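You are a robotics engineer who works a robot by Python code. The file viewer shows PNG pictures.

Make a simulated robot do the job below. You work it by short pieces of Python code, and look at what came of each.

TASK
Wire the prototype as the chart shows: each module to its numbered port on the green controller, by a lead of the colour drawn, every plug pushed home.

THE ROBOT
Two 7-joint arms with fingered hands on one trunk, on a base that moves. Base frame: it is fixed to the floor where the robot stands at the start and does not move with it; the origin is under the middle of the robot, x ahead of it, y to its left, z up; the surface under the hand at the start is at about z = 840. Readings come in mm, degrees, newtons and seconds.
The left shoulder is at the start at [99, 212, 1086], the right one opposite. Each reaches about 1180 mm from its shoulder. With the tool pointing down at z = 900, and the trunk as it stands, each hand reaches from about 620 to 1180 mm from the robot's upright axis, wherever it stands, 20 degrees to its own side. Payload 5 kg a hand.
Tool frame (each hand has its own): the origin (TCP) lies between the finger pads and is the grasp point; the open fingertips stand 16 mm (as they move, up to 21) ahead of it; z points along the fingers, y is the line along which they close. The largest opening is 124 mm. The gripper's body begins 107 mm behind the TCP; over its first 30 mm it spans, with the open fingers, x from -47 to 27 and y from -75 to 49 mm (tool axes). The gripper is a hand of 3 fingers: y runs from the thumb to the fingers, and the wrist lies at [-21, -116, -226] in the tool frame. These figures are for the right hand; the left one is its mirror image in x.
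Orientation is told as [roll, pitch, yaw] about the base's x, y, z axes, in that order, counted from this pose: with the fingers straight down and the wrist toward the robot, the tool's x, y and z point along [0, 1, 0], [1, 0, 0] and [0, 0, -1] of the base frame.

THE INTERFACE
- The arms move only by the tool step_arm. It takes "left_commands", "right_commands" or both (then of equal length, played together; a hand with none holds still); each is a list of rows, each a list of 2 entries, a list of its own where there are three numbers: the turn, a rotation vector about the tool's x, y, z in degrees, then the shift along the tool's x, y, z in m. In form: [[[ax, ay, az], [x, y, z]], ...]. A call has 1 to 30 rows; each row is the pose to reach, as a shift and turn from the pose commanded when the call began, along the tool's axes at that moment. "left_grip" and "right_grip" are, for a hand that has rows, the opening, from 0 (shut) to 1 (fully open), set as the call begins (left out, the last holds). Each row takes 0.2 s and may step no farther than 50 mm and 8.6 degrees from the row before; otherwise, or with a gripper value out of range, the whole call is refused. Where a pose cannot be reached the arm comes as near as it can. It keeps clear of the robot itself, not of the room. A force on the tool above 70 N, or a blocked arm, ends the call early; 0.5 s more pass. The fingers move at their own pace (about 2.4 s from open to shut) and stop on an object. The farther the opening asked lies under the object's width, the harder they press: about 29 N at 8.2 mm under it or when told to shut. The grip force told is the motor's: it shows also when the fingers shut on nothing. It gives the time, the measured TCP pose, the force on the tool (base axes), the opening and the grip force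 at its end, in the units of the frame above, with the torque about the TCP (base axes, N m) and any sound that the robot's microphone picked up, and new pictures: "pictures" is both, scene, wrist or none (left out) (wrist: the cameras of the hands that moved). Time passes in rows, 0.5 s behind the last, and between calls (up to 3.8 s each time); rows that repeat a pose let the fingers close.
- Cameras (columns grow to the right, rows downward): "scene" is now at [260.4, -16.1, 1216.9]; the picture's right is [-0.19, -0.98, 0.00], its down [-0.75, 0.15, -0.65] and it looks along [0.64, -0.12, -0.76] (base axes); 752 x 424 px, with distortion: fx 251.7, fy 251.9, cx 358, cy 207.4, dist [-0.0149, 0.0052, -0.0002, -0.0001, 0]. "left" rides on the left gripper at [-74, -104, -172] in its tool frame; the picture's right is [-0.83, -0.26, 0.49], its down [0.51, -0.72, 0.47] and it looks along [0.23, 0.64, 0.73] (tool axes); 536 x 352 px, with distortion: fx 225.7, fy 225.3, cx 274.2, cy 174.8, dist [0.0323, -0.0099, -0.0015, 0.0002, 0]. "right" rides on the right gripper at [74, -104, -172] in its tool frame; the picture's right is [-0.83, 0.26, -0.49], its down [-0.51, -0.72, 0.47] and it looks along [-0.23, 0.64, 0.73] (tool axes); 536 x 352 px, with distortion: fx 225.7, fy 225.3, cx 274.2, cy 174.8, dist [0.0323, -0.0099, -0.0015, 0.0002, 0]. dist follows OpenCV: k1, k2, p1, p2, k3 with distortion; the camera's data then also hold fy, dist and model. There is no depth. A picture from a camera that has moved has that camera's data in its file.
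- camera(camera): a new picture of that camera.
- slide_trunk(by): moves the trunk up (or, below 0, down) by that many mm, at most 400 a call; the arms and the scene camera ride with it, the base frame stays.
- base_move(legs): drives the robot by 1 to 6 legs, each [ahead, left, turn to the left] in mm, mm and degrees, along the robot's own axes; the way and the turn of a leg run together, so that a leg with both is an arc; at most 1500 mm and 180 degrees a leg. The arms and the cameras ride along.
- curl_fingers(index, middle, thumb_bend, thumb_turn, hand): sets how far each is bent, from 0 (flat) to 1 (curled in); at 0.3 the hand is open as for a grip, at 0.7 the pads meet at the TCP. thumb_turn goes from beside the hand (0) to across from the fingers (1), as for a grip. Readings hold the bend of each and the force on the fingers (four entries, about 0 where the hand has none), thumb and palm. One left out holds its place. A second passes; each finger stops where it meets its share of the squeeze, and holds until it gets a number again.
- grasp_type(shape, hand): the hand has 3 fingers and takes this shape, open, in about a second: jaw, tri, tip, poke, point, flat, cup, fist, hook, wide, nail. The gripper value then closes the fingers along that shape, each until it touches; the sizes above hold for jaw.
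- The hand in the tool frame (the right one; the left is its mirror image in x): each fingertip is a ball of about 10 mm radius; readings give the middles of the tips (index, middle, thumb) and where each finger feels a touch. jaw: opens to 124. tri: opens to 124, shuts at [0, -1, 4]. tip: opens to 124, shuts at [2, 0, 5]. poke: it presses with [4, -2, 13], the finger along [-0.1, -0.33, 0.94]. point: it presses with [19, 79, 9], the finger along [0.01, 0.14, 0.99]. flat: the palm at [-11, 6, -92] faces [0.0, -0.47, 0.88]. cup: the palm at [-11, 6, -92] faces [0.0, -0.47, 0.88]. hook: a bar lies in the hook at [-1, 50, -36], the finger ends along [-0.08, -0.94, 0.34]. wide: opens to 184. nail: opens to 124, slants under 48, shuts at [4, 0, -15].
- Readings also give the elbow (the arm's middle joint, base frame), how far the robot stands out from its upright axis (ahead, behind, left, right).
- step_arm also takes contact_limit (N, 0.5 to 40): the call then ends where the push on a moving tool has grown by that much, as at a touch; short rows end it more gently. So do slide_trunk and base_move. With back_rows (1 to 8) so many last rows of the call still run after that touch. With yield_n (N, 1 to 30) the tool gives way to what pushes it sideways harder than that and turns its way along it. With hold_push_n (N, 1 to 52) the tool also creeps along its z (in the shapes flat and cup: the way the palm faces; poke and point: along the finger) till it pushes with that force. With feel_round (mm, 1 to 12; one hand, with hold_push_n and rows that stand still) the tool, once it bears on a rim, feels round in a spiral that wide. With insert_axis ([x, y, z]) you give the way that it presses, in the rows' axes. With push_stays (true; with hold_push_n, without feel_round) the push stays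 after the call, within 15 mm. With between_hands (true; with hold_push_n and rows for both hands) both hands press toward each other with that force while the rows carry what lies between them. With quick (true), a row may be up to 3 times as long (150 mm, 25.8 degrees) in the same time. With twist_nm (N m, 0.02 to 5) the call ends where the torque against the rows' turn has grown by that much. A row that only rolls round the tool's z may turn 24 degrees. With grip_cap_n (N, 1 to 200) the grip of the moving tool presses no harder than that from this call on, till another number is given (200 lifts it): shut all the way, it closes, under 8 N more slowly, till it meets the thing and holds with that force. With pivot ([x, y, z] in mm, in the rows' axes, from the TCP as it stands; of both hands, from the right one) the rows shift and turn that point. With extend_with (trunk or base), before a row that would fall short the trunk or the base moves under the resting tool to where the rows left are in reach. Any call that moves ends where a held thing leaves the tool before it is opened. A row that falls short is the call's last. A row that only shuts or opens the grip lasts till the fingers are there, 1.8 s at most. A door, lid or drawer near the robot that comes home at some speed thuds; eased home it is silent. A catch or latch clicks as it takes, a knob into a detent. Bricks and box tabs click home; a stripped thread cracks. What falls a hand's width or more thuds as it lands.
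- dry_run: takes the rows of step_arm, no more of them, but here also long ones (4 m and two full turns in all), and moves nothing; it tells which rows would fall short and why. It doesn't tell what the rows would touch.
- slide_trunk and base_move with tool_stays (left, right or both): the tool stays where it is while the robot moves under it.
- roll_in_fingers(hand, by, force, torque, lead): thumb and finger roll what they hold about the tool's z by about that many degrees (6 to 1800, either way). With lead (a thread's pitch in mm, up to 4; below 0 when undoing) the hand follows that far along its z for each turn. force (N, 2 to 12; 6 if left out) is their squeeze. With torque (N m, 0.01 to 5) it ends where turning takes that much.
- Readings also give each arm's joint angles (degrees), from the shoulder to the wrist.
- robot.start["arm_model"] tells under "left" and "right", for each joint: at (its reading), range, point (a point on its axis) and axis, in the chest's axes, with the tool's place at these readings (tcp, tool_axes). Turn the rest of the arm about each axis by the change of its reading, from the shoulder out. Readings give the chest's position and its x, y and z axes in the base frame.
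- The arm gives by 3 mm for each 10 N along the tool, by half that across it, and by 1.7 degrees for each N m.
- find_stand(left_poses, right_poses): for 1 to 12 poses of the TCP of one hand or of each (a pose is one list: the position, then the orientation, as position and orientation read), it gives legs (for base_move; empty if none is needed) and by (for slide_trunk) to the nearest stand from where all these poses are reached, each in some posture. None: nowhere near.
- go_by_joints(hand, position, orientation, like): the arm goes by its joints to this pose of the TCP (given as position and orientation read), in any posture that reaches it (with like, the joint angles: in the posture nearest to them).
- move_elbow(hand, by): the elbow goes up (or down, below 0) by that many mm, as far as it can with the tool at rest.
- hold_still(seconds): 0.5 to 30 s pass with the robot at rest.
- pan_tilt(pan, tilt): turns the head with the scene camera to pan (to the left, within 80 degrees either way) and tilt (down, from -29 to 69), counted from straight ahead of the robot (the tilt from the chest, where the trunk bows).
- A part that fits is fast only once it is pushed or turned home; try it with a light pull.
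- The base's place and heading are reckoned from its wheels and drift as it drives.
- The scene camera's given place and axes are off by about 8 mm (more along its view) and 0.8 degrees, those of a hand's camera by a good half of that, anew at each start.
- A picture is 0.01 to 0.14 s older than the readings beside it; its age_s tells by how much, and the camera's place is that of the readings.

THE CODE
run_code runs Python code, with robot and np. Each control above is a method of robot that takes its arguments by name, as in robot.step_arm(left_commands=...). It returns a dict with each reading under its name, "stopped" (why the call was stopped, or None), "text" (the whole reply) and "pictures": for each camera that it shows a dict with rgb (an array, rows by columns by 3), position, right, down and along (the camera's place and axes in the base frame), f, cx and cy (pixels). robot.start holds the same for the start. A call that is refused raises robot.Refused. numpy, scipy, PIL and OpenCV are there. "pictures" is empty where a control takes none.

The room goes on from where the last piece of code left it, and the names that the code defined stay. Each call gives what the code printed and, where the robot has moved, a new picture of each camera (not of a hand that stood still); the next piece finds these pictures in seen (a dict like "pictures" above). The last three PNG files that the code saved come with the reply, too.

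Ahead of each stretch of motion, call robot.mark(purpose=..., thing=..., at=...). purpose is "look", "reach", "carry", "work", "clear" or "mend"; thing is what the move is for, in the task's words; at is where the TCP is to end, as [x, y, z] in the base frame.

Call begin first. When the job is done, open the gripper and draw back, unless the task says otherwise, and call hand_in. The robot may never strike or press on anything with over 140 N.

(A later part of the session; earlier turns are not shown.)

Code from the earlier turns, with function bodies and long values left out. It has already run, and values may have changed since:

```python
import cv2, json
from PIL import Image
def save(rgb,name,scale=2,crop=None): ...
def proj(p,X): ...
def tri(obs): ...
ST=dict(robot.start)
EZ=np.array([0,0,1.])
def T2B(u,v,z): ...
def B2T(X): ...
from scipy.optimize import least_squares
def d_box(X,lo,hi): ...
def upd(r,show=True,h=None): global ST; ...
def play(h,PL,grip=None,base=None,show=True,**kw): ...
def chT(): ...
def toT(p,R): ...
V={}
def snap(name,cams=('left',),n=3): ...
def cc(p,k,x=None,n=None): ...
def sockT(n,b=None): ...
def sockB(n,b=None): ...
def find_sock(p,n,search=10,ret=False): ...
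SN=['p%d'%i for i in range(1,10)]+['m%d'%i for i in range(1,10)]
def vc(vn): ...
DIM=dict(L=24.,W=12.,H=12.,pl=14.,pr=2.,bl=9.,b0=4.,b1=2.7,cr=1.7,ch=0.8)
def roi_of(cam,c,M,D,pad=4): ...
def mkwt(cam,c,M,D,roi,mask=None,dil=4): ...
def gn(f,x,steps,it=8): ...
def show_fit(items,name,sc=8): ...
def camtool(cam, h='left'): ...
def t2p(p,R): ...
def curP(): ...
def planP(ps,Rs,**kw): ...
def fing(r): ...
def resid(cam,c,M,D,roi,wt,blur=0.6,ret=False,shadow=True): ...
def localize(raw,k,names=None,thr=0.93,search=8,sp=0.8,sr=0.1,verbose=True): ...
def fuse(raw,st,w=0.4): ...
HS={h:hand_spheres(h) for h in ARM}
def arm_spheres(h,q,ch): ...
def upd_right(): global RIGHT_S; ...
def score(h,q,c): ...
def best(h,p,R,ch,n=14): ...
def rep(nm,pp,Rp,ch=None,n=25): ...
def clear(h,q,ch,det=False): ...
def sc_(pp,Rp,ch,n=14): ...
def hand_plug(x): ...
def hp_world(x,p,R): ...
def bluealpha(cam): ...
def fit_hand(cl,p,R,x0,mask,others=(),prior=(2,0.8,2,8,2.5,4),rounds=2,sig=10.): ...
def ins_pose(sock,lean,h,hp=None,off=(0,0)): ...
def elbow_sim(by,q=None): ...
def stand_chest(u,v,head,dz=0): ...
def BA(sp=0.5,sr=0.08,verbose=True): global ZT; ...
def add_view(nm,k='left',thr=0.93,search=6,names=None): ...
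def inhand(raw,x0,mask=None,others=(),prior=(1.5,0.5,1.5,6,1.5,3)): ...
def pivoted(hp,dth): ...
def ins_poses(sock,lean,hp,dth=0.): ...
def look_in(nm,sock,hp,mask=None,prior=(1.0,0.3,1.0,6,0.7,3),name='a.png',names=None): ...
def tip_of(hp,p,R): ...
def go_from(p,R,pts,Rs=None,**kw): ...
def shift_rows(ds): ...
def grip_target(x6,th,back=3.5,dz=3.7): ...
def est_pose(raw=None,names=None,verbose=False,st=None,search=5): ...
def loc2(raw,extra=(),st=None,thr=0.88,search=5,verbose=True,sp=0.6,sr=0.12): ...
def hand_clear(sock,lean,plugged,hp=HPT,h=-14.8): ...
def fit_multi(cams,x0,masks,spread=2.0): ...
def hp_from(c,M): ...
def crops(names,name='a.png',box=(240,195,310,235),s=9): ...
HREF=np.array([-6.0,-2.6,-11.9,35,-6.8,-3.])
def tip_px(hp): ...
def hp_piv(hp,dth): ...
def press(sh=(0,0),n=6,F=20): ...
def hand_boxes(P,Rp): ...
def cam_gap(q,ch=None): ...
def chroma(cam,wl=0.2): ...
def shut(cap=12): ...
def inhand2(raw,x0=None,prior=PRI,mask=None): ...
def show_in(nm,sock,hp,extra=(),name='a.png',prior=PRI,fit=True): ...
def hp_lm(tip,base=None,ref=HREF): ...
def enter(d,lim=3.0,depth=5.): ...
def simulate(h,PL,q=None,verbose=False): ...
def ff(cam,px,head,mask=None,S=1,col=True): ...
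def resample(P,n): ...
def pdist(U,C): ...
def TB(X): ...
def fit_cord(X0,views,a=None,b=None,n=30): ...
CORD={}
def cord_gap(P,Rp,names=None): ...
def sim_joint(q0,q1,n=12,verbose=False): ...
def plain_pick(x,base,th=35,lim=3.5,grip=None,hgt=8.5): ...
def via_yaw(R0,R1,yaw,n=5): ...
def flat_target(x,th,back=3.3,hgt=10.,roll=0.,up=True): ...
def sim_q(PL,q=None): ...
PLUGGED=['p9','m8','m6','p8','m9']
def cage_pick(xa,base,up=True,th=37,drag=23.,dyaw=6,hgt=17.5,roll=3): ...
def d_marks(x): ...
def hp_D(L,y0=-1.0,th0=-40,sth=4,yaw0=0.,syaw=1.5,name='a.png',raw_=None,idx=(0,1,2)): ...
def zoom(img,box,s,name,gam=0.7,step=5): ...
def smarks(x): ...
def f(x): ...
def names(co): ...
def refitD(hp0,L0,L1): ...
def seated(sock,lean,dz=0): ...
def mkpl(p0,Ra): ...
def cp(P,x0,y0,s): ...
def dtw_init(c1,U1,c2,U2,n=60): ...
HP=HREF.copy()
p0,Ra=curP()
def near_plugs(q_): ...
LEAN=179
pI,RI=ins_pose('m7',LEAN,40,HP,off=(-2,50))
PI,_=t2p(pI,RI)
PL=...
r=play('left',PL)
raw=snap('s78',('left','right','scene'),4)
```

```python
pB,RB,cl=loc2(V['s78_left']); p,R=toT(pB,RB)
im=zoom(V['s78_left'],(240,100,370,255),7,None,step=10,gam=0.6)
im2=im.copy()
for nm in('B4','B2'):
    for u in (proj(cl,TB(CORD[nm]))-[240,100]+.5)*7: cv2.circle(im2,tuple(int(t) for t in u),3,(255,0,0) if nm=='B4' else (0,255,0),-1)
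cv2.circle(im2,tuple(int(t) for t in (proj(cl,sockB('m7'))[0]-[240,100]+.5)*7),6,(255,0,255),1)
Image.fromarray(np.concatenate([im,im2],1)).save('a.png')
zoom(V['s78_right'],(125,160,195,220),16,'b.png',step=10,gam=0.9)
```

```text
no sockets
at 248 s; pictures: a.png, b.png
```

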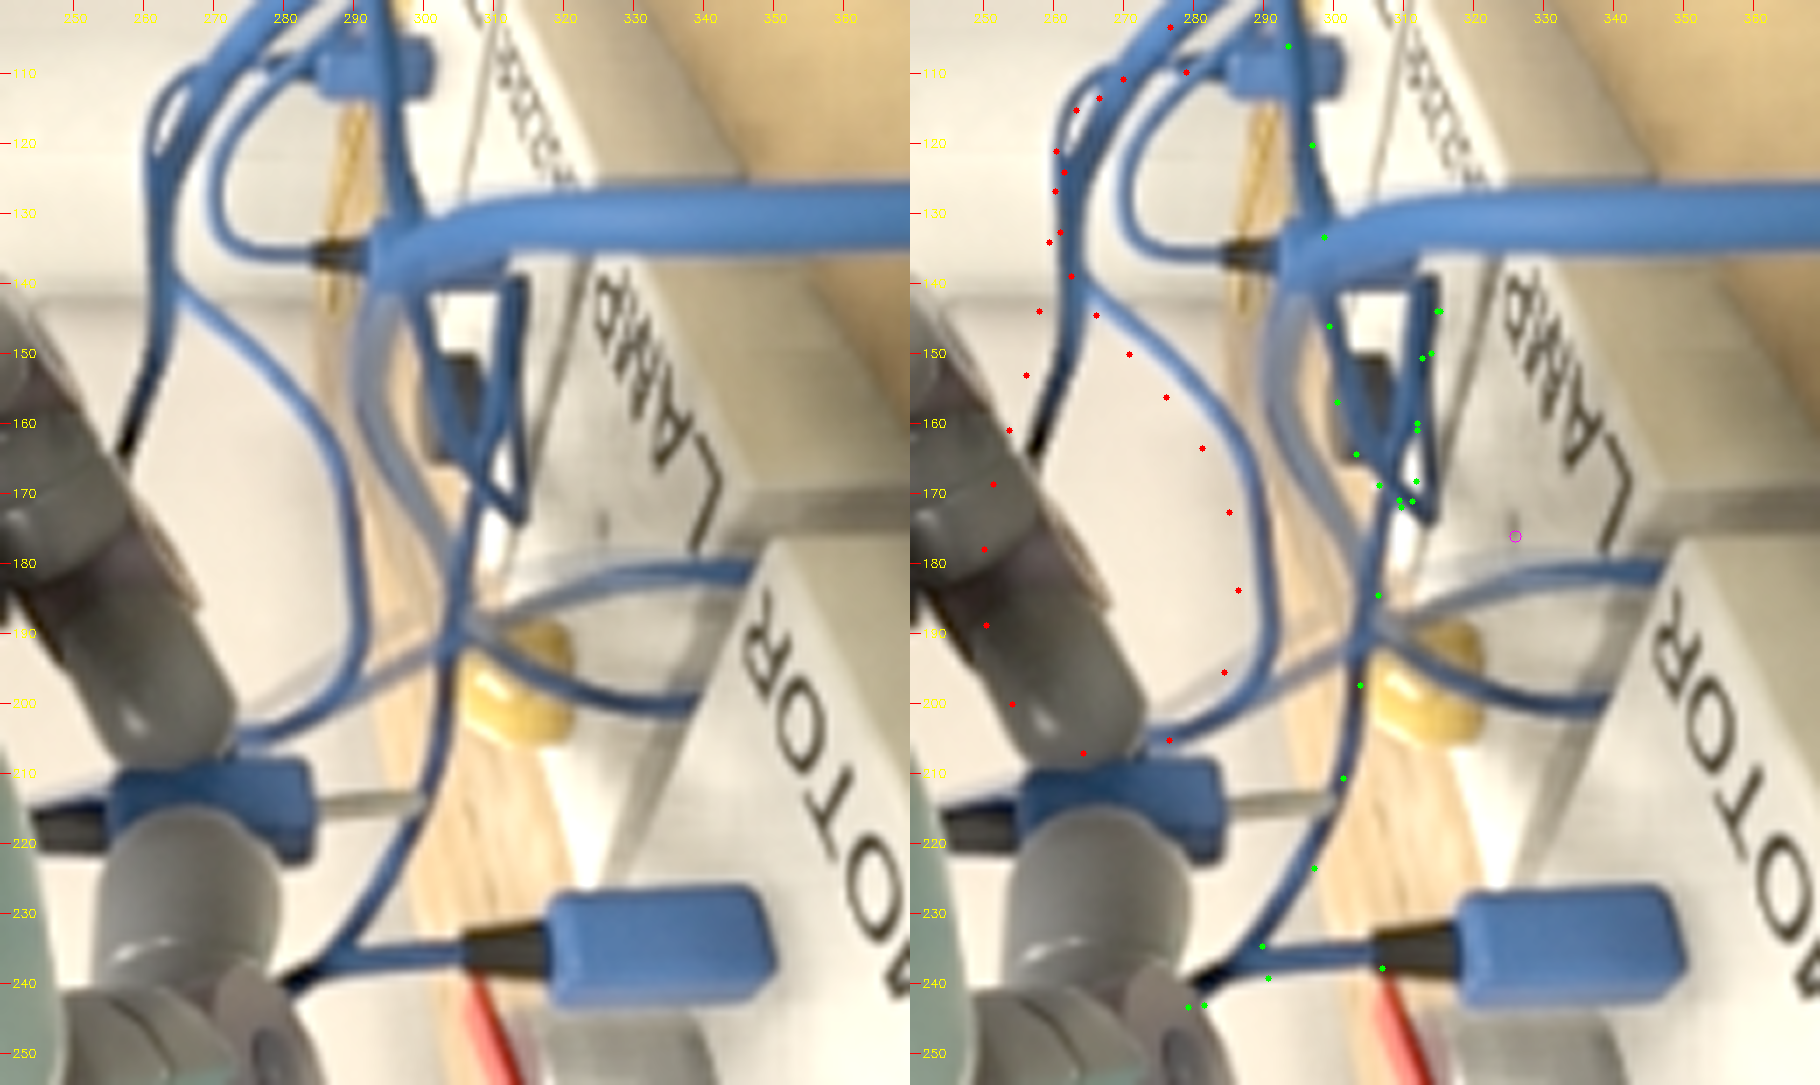

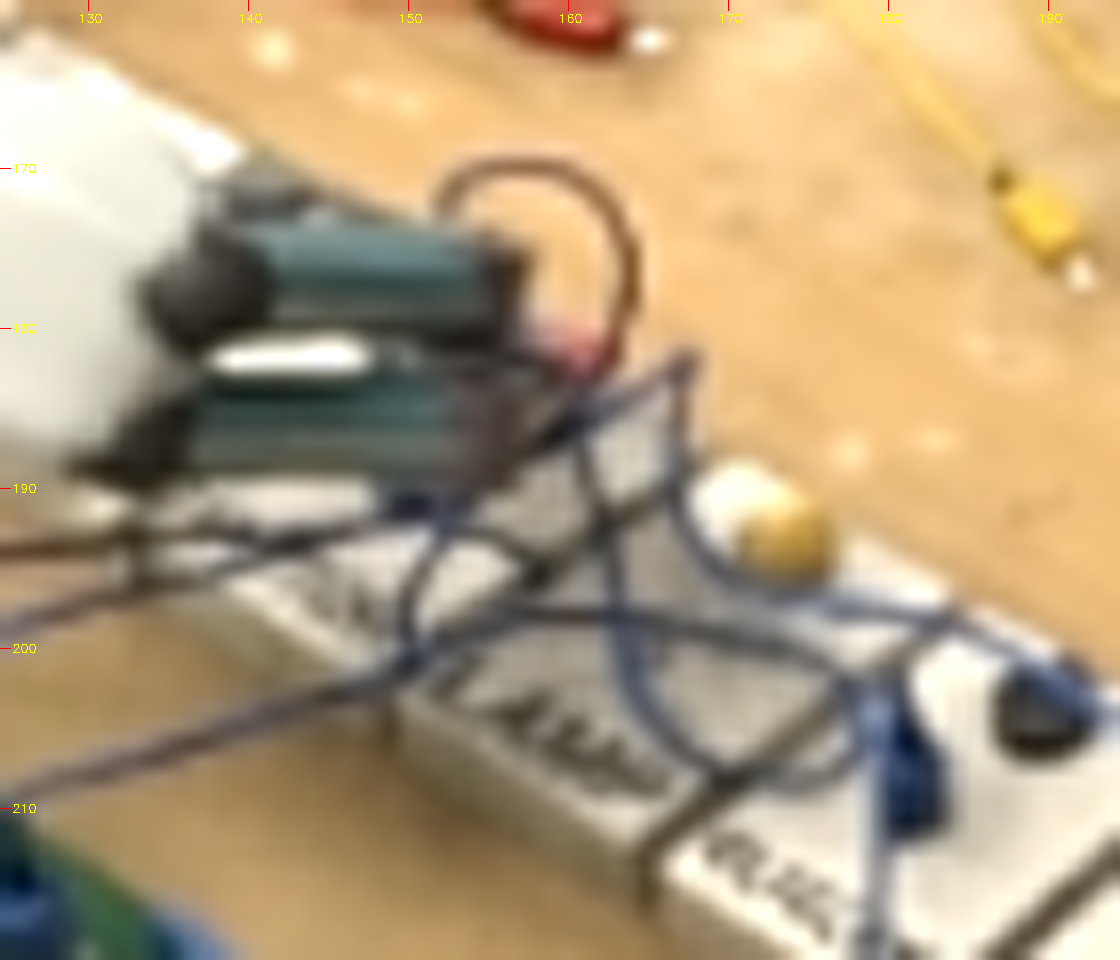

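```python
cr=localize(V['s78_right'],'right',thr=0.8); cs=localize(V['s78_scene'],'scene',thr=0.8)
HP=hp_lm((299.6,213.6),214.9); tip=tip_of(HP,p,R); print('tip',tip.round(1))
# points on the rising strand: match left pixels with the right trace by epipolar distance
Lp=cp([(745,572),(630,575),(520,610),(440,650),(350,690),(270,735)],240,100,7)
Rr=resample(cp([(420,655),(405,600),(440,540),(480,480),(540,420),(590,380),(630,290),(600,200),(520,165),(450,200)],125,160,16),200)
for u in Lp:
    T=[tri([(cl,u),(cr,w)]) for w in Rr]; e=np.array([np.abs(t[1]).sum() for t in T]); i=e.argmin(); print(u.round(),B2T(T[i][0]).round(),e[i].round(1),i)
Lp=cp([(400,260),(370,360),(390,450),(450,560),(470,630),(560,685),(690,705)],240,100,7)
Rr=resample(cp([(-250,575),(0,555),(200,540),(330,535),(450,525),(510,540),(540,570)],125,160,16),200)
for u in Lp:
    T=[tri([(cl,u),(cr,w)]) for w in Rr]; e=np.array([np.abs(t[1]).sum() for t in T]); i=e.argmin(); print(u.round(),B2T(T[i][0]).round(),e[i].round(1),i)
```

```text
right ['p1', 'p3', 'p4', 'p5'] n [-0.82 -0.25  0.03 -0.02 -0.02  0.04] rms 0.23
scene ['p1', 'p3', 'p4', 'p5', 'm3', 'm5'] n [-0.11  0.07  0.18 -0.04  0.02  0.03] rms 0.04
lm [ 0.8 -0.5  1.7] [ -6.2  -2.7 -11.   36.7  -6.9  -3. ]
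tip [119.2 -95.5 916.2]
[346. 181.] [  93. -108.  878.] 0.9 0
[330. 182.] [  92. -108.  892.] 0.2 12
[314. 187.] [  99. -109.  904.] 0.2 30
[302. 192.] [ 107. -109.  913.] 0.2 46
[290. 198.] [ 117. -112.  923.] 0.0 67
[278. 205.] [ 131. -116.  932.] 0.1 91
[297. 137.] [ 16. -63. 939.] 0.0 22
[292. 151.] [ 36. -77. 936.] 0.0 61
[295. 164.] [ 53. -87. 930.] 0.0 93
[304. 180.] [ 76. -94. 920.] 0.0 128
[307. 190.] [ 100. -107.  911.] 0.0 167
[320. 197.] [ 95. -93. 904.] 0.0 150
[338. 200.] [ 64. -64. 905.] 0.0 91
at 248 s; pictures: none, as the robot has not moved
```

```python
r=robot.move_elbow(hand='left',by=100); upd(r,True,'left')
p0,Ra=curP()
def PT(off,h): return t2p(*ins_pose('m7',LEAN,h,HP,off=off))[0]
RI=ins_pose('m7',LEAN,0,HP)[1]
PL=planP([p0,PT((-26,46),56),PT((-26,-6),52),PT((6,-4),44),PT((7,0),30)],[Ra,RI,RI],ts=[0,0.5,1],step=14)
simulate('left',PL); print([(tip_of(HP,*toT(*x_))-sockT('m7')).round().astype(int).tolist() for x_ in PL])
robot.mark(purpose='carry',thing='blue plug to the LAMP',at=PL[-1][0].round().tolist())
r=play('left',PL); fing(r)
raw=snap('s79',('left','right'),4)
pB,RB,cl=loc2(raw); p,R=toT(pB,RB); print((tip_of(HP,p,R)-sockT('m7')).round(1))
im=zoom(raw,(235,140,365,270),8,None,step=10,gam=0.6); cv2.circle(im,tuple(int(t) for t in (proj(cl,sockB('m7'))[0]-[235,140]+.5)*8),6,(255,0,255),1); Image.fromarray(im).save('a.png')
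zoom(V['s79_right'],(125,165,205,235),14,'b.png',step=10,gam=0.9)
```

```text
left t 250.0 p [894.5, -364.3, 942.4] o [54.6, -10.5, -111.9] F [-0.9, -0.7, -1.0] w 5.4 g 5.6 q [99.7, 47.3, -76.7, 108.6, 52.7, -24.0, -34.3] elb [658.8, 254.3, 1059.4]
n 10 q_end [ 99.  41. -76. 106.  50. -27. -31.] elbowT [-252.  382. 1046.] err 0.0003 margin 32 cam 99 jump 2 {'chart': 86, 'table': 98, 'boxes': 48, 'feat': 24, 'plugs': 22}
[[-6, 47, 41], [-16, 42, 48], [-23, 33, 53], [-26, 21, 54], [-25, 8, 53], [-21, -4, 51], [-9, -7, 48], [2, -6, 42], [6, -3, 34], [7, -2, 30]]
left t 252.3 p [886.1, -411.7, 935.5] o [53.4, -10.9, -112.2] F [-0.7, 1.4, 0.1] w 5.4 g 5.9 q [98.7, 41.5, -75.4, 105.9, 50.1, -26.8, -32.3] elb [670.8, 210.4, 1042.8]
  | left joints allow a turn about the tool's z of: [230.0, -230.0]
   tips [[-5.9, 11.4, -13.5], [13.6, -3.0, -69.6], [-2.3, -17.0, -16.1]] ff [5.7, 0.1, 0.0, 0.1, 5.7, 0.0] T [0.01, 0.01, -0.03] {'left_touch': [[-4.1, 3.7, -14.5], None, [-3.6, -8.0, -16.1]]}
no sockets
[ 5.4 -1.1 30.2]
at 252 s; pictures: scene, left, a.png, b.png
```

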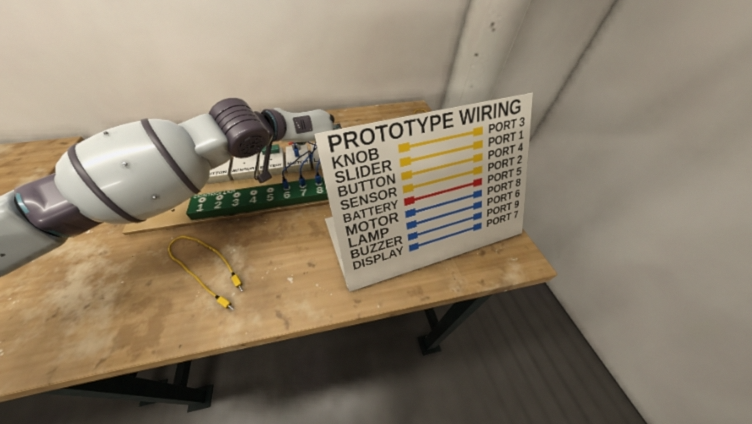

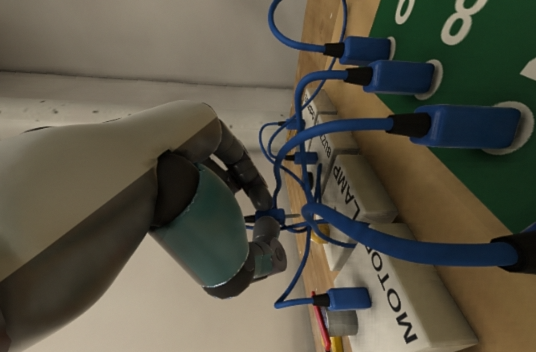

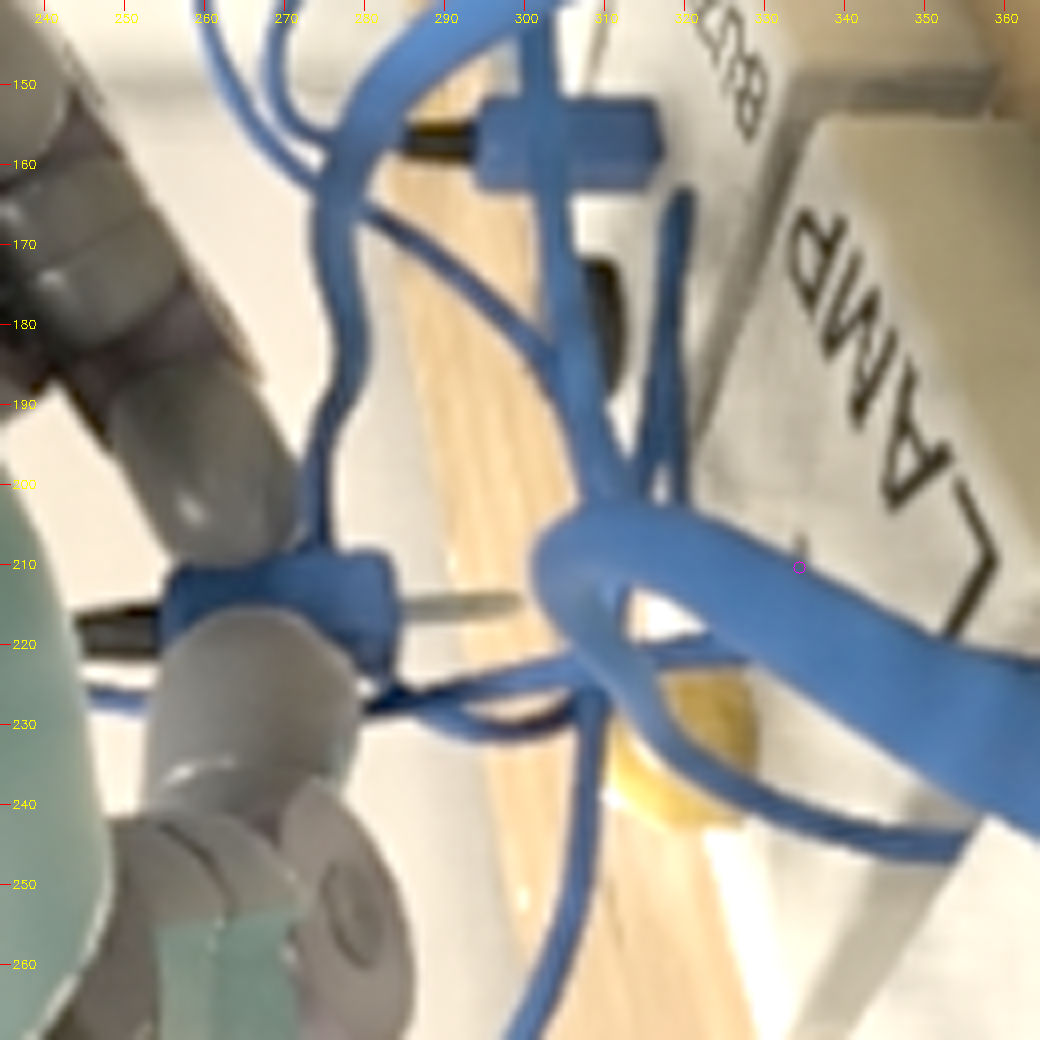

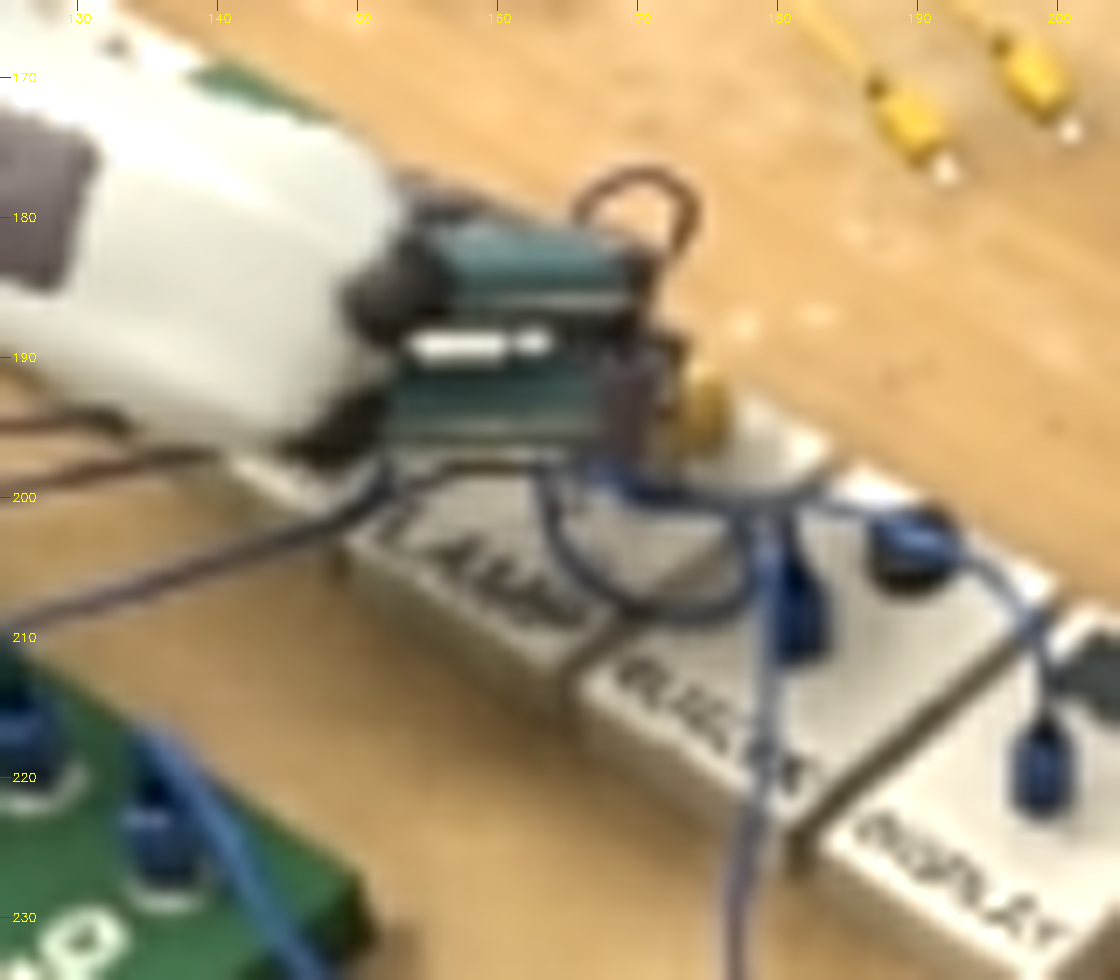

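```python
r=robot.step_arm(left_commands=shift_rows([[1.5,0,-8],[2,0,-17],[2,0,-23],[2,0,-26]]),contact_limit=3.5); upd(r,True,'left'); fing(r)
raw=snap('s80',('left','right'),6)
pB,RB,cl=loc2(raw); p,R=toT(pB,RB); print((tip_of(HP,p,R)-sockT('m7')).round(1))
im=zoom(raw,(240,170,340,260),11,None,step=10,gam=0.6); cv2.circle(im,tuple(int(t) for t in (proj(cl,sockB('m7'))[0]-[240,170]+.5)*11),6,(255,0,255),1); Image.fromarray(im).save('a.png')
zoom(V['s80_right'],(125,165,205,235),14,'b.png',step=10,gam=0.9)
```

```text
left t 253.9 p [889.2, -413.4, 910.0] o [53.4, -10.9, -112.2] F [-0.2, 0.8, 0.6] w 5.4 g 5.7 q [96.7, 41.0, -75.7, 104.6, 48.6, -25.2, -32.7] elb [669.2, 210.1, 1029.5]
  | left joints allow a turn about the tool's z of: [230.0, -240.0]
   tips [[-5.9, 11.4, -13.5], [13.6, -3.0, -69.6], [-3.2, -16.6, -15.2]] ff [5.6, 0.1, 0.0, 0.0, 5.7, 0.0] T [0.06, 0.0, -0.06] {'left_touch': [[-4.8, 4.1, -13.7], None, [-4.0, -7.3, -15.4]]}
no sockets
[ 8.4 -2.3  4.7]
at 254 s; pictures: scene, left, a.png, b.png
```

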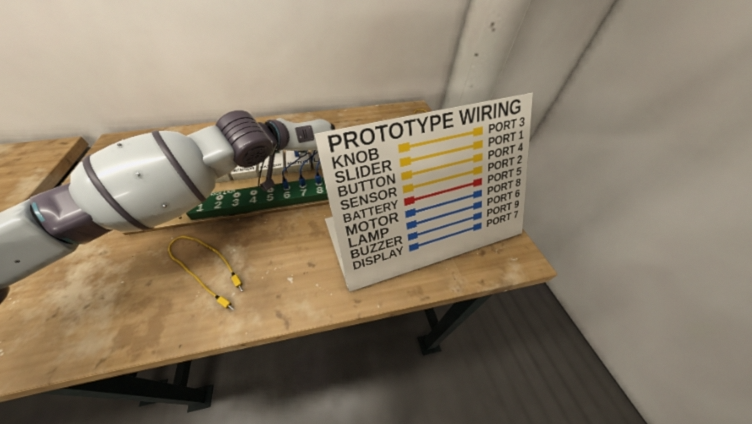

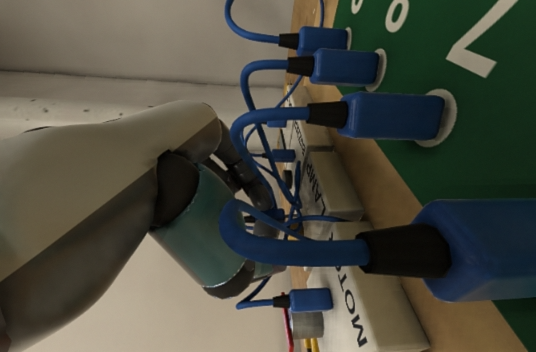

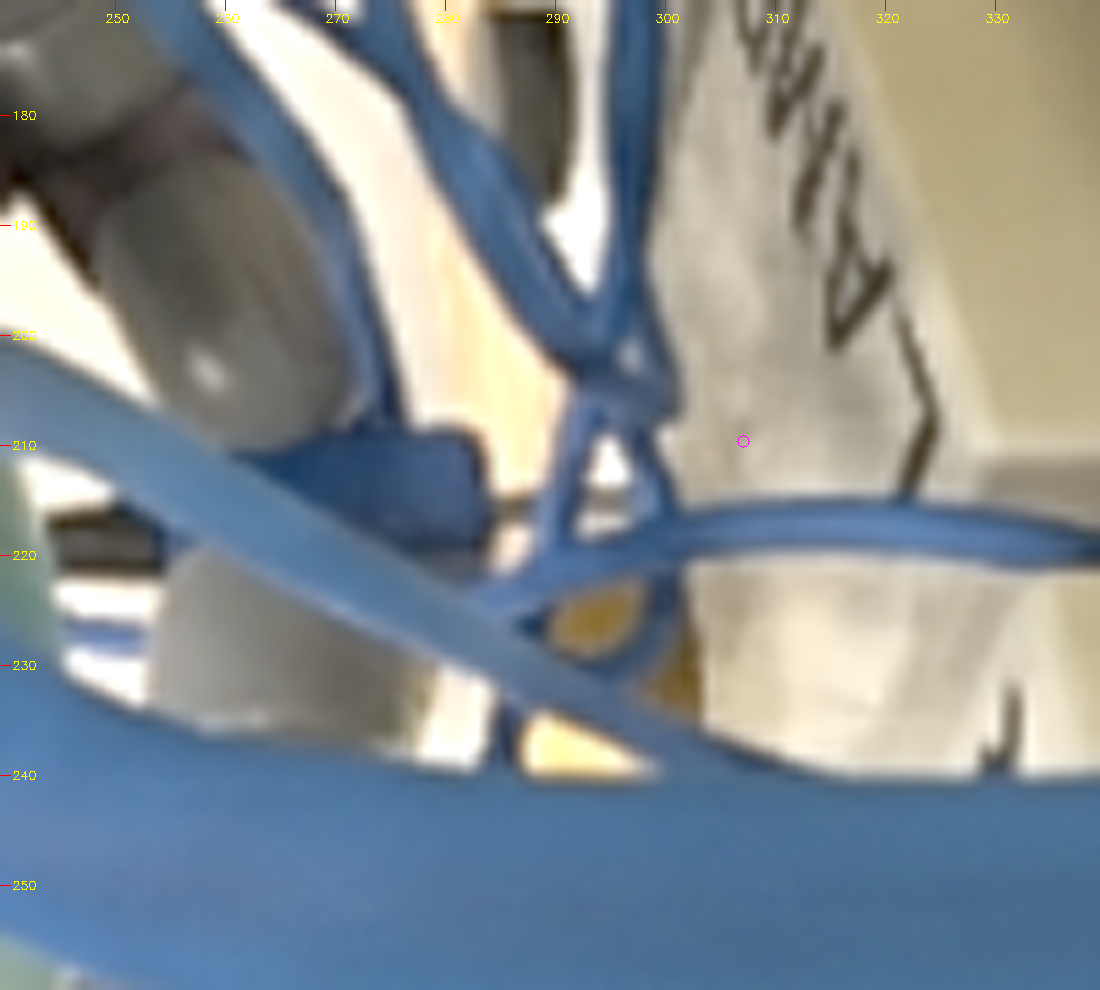

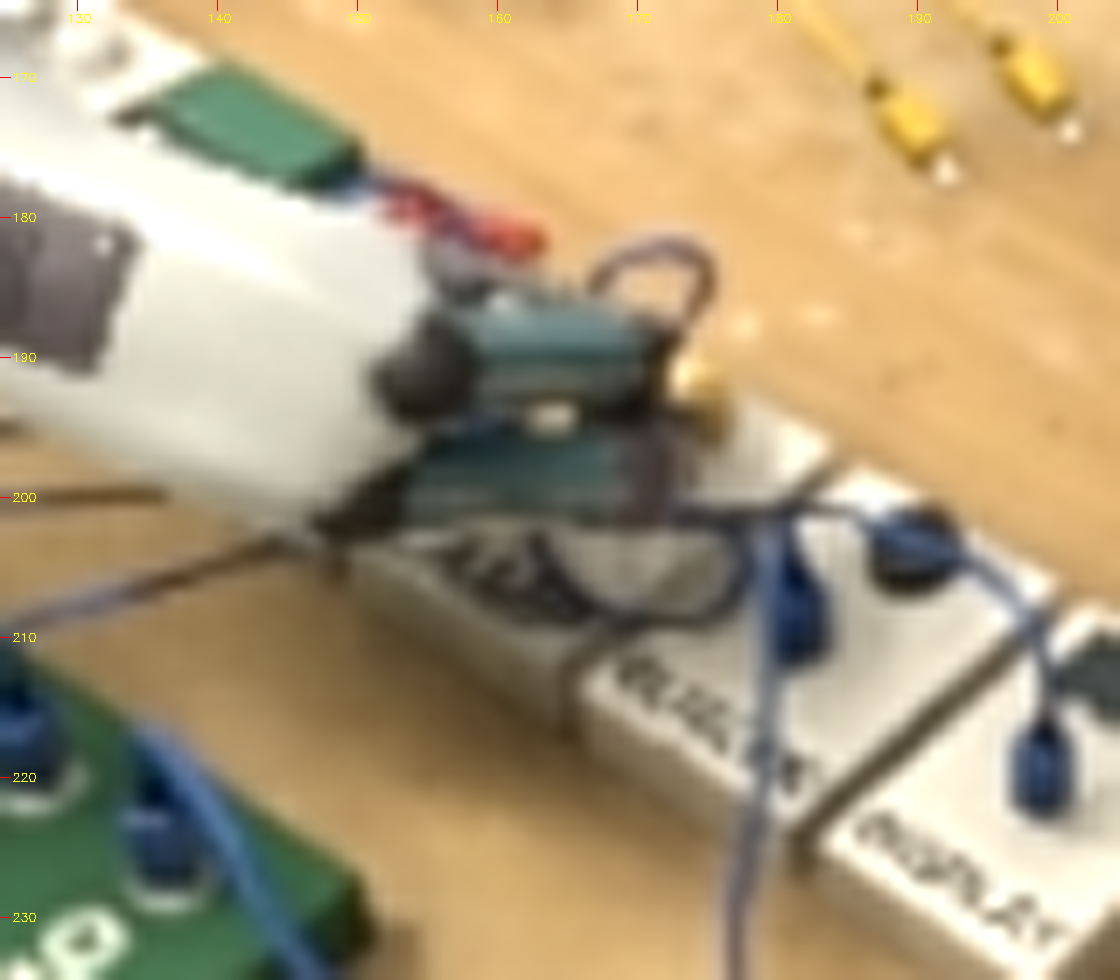

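```python
print('cam',B2T(cl['position']).round(1),'p6',sockT('p6'),'R',R.round(2).tolist())
print(near_plugs(np.array(ST['left_joint angles'])))
raw=snap('s80',('left','scene'),12)
im=np.asarray(raw['rgbf']).mean(2)[198:218,298:318]; im=np.clip((im-np.percentile(im[:14,4:],1))/(np.percentile(im[:14,4:],99)-np.percentile(im[:14,4:],1))*255,0,255).astype(np.uint8); Image.fromarray(cv2.resize(im,None,fx=30,fy=30,interpolation=cv2.INTER_CUBIC)).save('a.png')
print(proj(cl,sockB('m7')))
zoom(V['s80_scene'],(240,140,320,210),12,'b.png',step=10,gam=0.8)
# overlay of seated plugs for localisation
show_fit([(cl,*seated(n_,l_),DIM) for n_,l_ in (('m6',172),('m8',175),('p7',122),('p8',122))],'c.png')
```

```text
cam [-29.7 -26.1 931.1] p6 [  0.         -40.         878.83679706] R [[0.61, -0.08, 0.79], [0.1, -0.98, -0.18], [0.79, 0.19, -0.59]]
[('m8', 21, 4, [100, -189, 939, 12]), ('m6', 11, 3, [124, -103, 916, 14]), ('p6', 14, 14, [-35, -22, 935, 22])]
[[307.0542044  209.66799916]]
at 254 s; pictures: a.png, b.png, c.png
```

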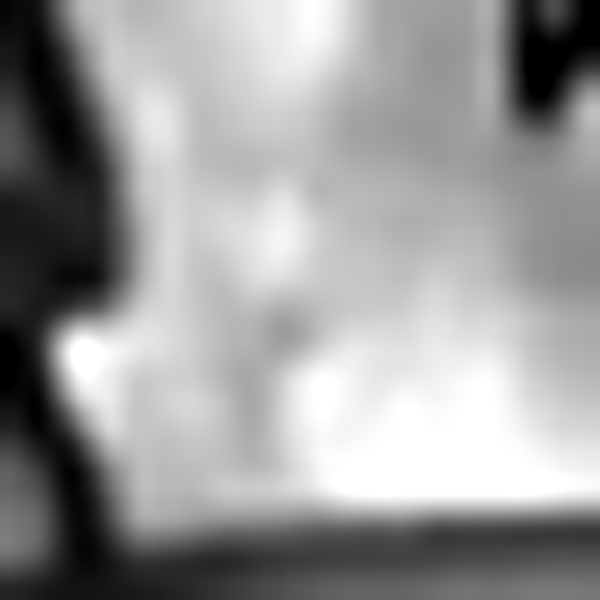

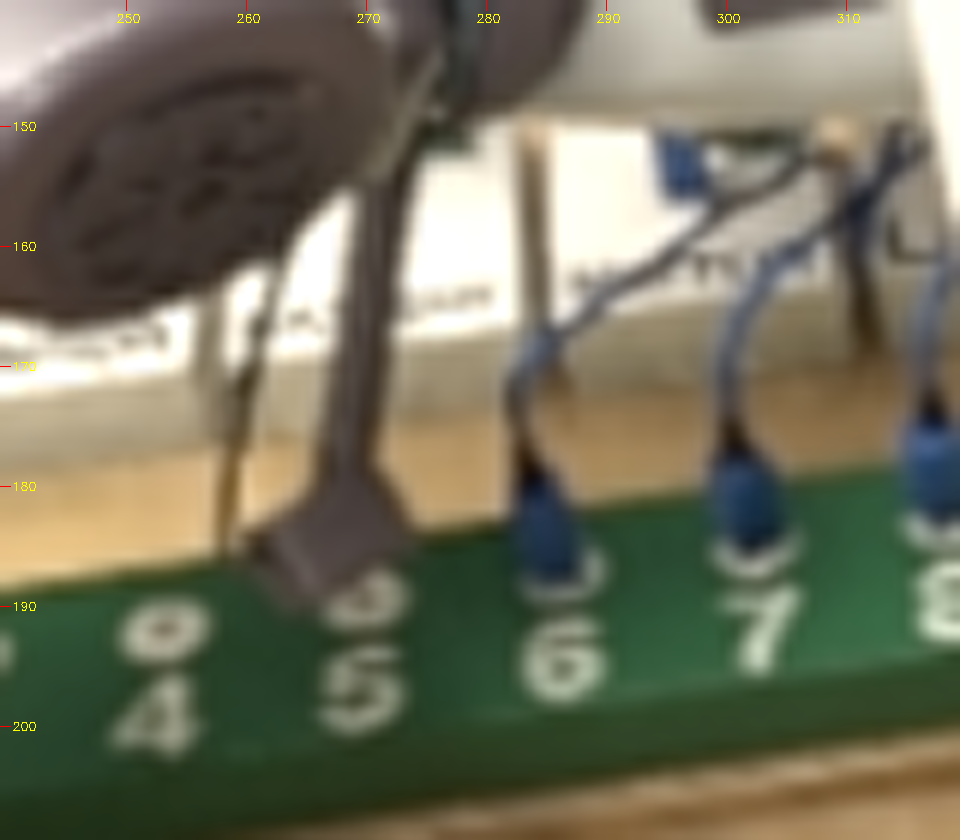

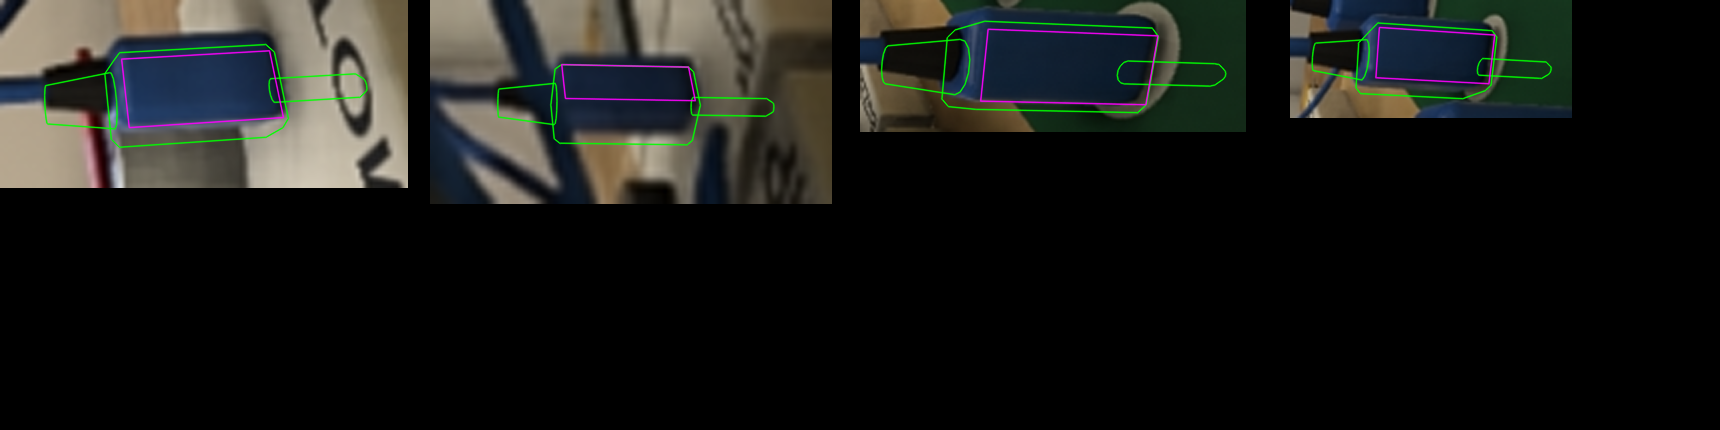

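```python
SL={'p9':122,'p8':122,'p7':122,'p6':92,'m6':172,'m8':175,'m9':175}
def plug_px(cam,nm,mask=None):
    ch_=chroma(cam); x=np.array([0,0,SL[nm]],float)
    def cm(x):
        c_,M_=seated(nm,x[2]); v=c_-cam['position']; v/=np.linalg.norm(v); e1=np.cross(v,EZ); e1/=np.linalg.norm(e1); e2=np.cross(e1,v)
        return c_+x[0]*e1+x[1]*e2,M_
    for rd in range(2):
        c_,M_=cm(x); roi=roi_of(ch_,c_,M_,DIM,6); w=mkwt(ch_,c_,M_,DIM,roi,mask,5 if rd==0 else 3)
        x,r_=gn(lambda x:resid(ch_,*cm(x),DIM,roi,w,1.3 if rd==0 else 0.6),x,[.3,.3,3])
    return x,cm(x),proj(cam,cm(x)[0])[0]
its=[]
for nm in ('m6','m8','p7','p8','p9'):
    try:
        x_,cm_,uv=plug_px(cl,nm); its.append((cl,*cm_,DIM)); print(nm,x_.round(1),uv.round(1))
    except Exception as e: print(nm,e)
show_fit(its,'a.png')
```

```text
m6 [  1.8   0.4 168.5] [308.8 299.9]
m8 [  1.8   1.5 137.5] [281.5 155.3]
p7 [  1.7   1.  117.2] [385.3 116.1]
p8 [  1.5   1.5 114.4] [341.1  68. ]
p9 [  1.2   0.7 123.1] [320.3  43. ]
at 254 s; pictures: a.png
```

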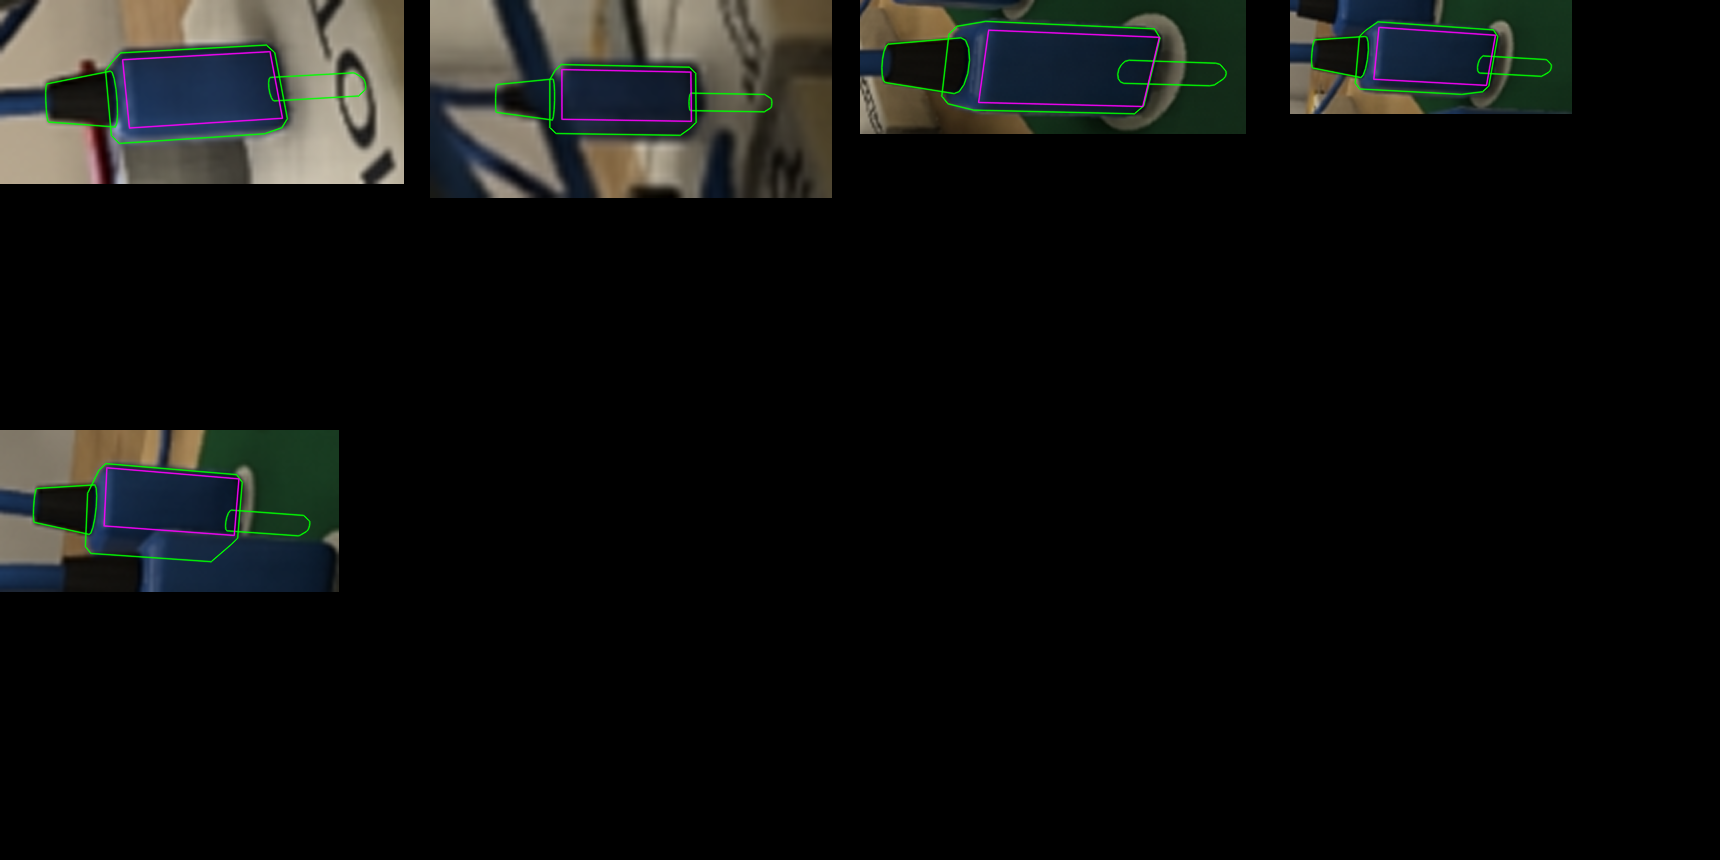

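```python
def loc3(raw,plugs,extra=(),st=None,sp=0.9,sr=0.12,masks={},show=None):
    raw=fuse(raw,st or ST); cam=cc(raw,'left'); X=[];U=[];W=[];its=[];nms=[]
    for nm in plugs:
        x_,cm_,uv=plug_px(cam,nm,masks.get(nm)); X.append(seated(nm,0)[0]); U.append(uv); W.append(0.15+0.4*cam['f']/np.linalg.norm(X[-1]-cam['position'])); its.append((cam,*cm_,DIM)); nms.append(nm)
    ob=list(extra)
    for nm in SN:
        if nm in [e[0] for e in extra] or nm in PLUGGED or nm=='p2': continue
        f_=find_sock(cam,nm,5)
        if f_ and f_[1]>(0.88 if nm[0]=='m' else 0.93): ob.append((nm,f_[0]))
    for nm,uv in ob: X.append(sockB(nm)); U.append(uv); W.append(0.12+0.25*cam['f']/np.linalg.norm(X[-1]-cam['position'])); nms.append(nm+'h')
    X=np.array(X);U=np.array(U);W=np.array(W)[:,None]
    n=least_squares(lambda n:np.r_[((proj(cc(raw,'left',None,n),X)-U)/W).ravel(),n/np.r_[sp,sp,sp,sr,sr,sr]],np.zeros(6),loss='soft_l1',f_scale=2).x
    cam=cc(raw,'left',None,n); print('n',n.round(2),{k:d.round(1).tolist() for k,d in zip(nms,U-proj(cam,X))})
    if show and its: show_fit(its,show)
    return (*camtool(cc(raw,'left',np.zeros(6),n)),cam)
pB,RB,cl=loc3(V['s80_left'],['m6','m8','p7','p8']); p,R=toT(pB,RB)
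HP=hp_lm((299.6,214.6),215.6)
print((tip_of(HP,p,R)-sockT('m7')).round(1),hp_world(HP,p,R)[1][:,0].round(3),proj(cl,sockB('m7')))
crops(['s78','s79','s80'],'a.png',(240,195,310,235),9)
```

```text
n [ 0.78  1.68 -0.12 -0.04  0.06  0.06] {'m6': [0.4, -0.2], 'm8': [-0.3, -0.0], 'p7': [0.4, -0.4], 'p8': [-0.8, -0.0]}
lm [ 1.2 -0.7  4.2] [ -6.2  -2.8 -10.5  39.2  -7.   -3. ]
[11.1 -0.9  3.5] [ 0.04  -0.069 -0.997] [[305.91851897 207.4867495 ]]
at 254 s; pictures: a.png
```

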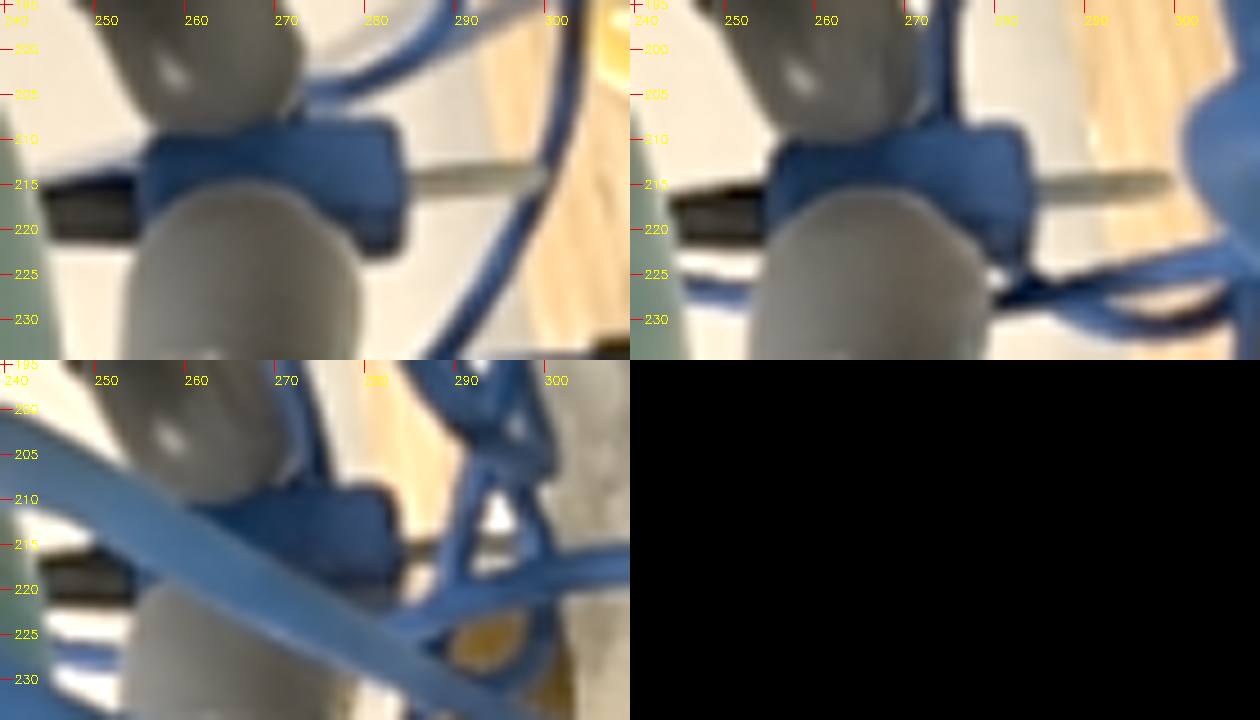

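```python
raw=snap('s80',('left',),24)
im=np.asarray(raw['rgbf'])[192:238,274:314]; im=np.clip((im/np.percentile(im,90))**0.75*255,0,255).astype(np.uint8); im=cv2.resize(im,None,fx=24,fy=24,interpolation=cv2.INTER_LANCZOS4); Image.fromarray(im).save('a.png')
im=np.asarray(raw['rgbf'])[192:238,274:314,2]; im=np.clip((im-15)/(75-15)*255,0,255).astype(np.uint8); im=cv2.resize(im,None,fx=24,fy=24,interpolation=cv2.INTER_LANCZOS4); Image.fromarray(im).save('b.png')
for pt in ([120,-144,881],[130,-144,881],[135,-144,881],[140,-144,881],[110,-144,881],[112,-145,892],[112,-145,900],[120,-133,895],[120,-153,890]): print(pt,proj(cl,T2B(*pt)).round(1))
```

```text
[120, -144, 881] [[303.7 207.3]]
[130, -144, 881] [[301.7 214.5]]
[135, -144, 881] [[300.8 217.9]]
[140, -144, 881] [[299.8 221.2]]
[110, -144, 881] [[305.9 199.6]]
[112, -145, 892] [[292.2 200.4]]
[112, -145, 900] [[282.7 200.5]]
[120, -133, 895] [[289.4 218.1]]
[120, -153, 890] [[291.8 199.4]]
at 254 s; pictures: a.png, b.png
```

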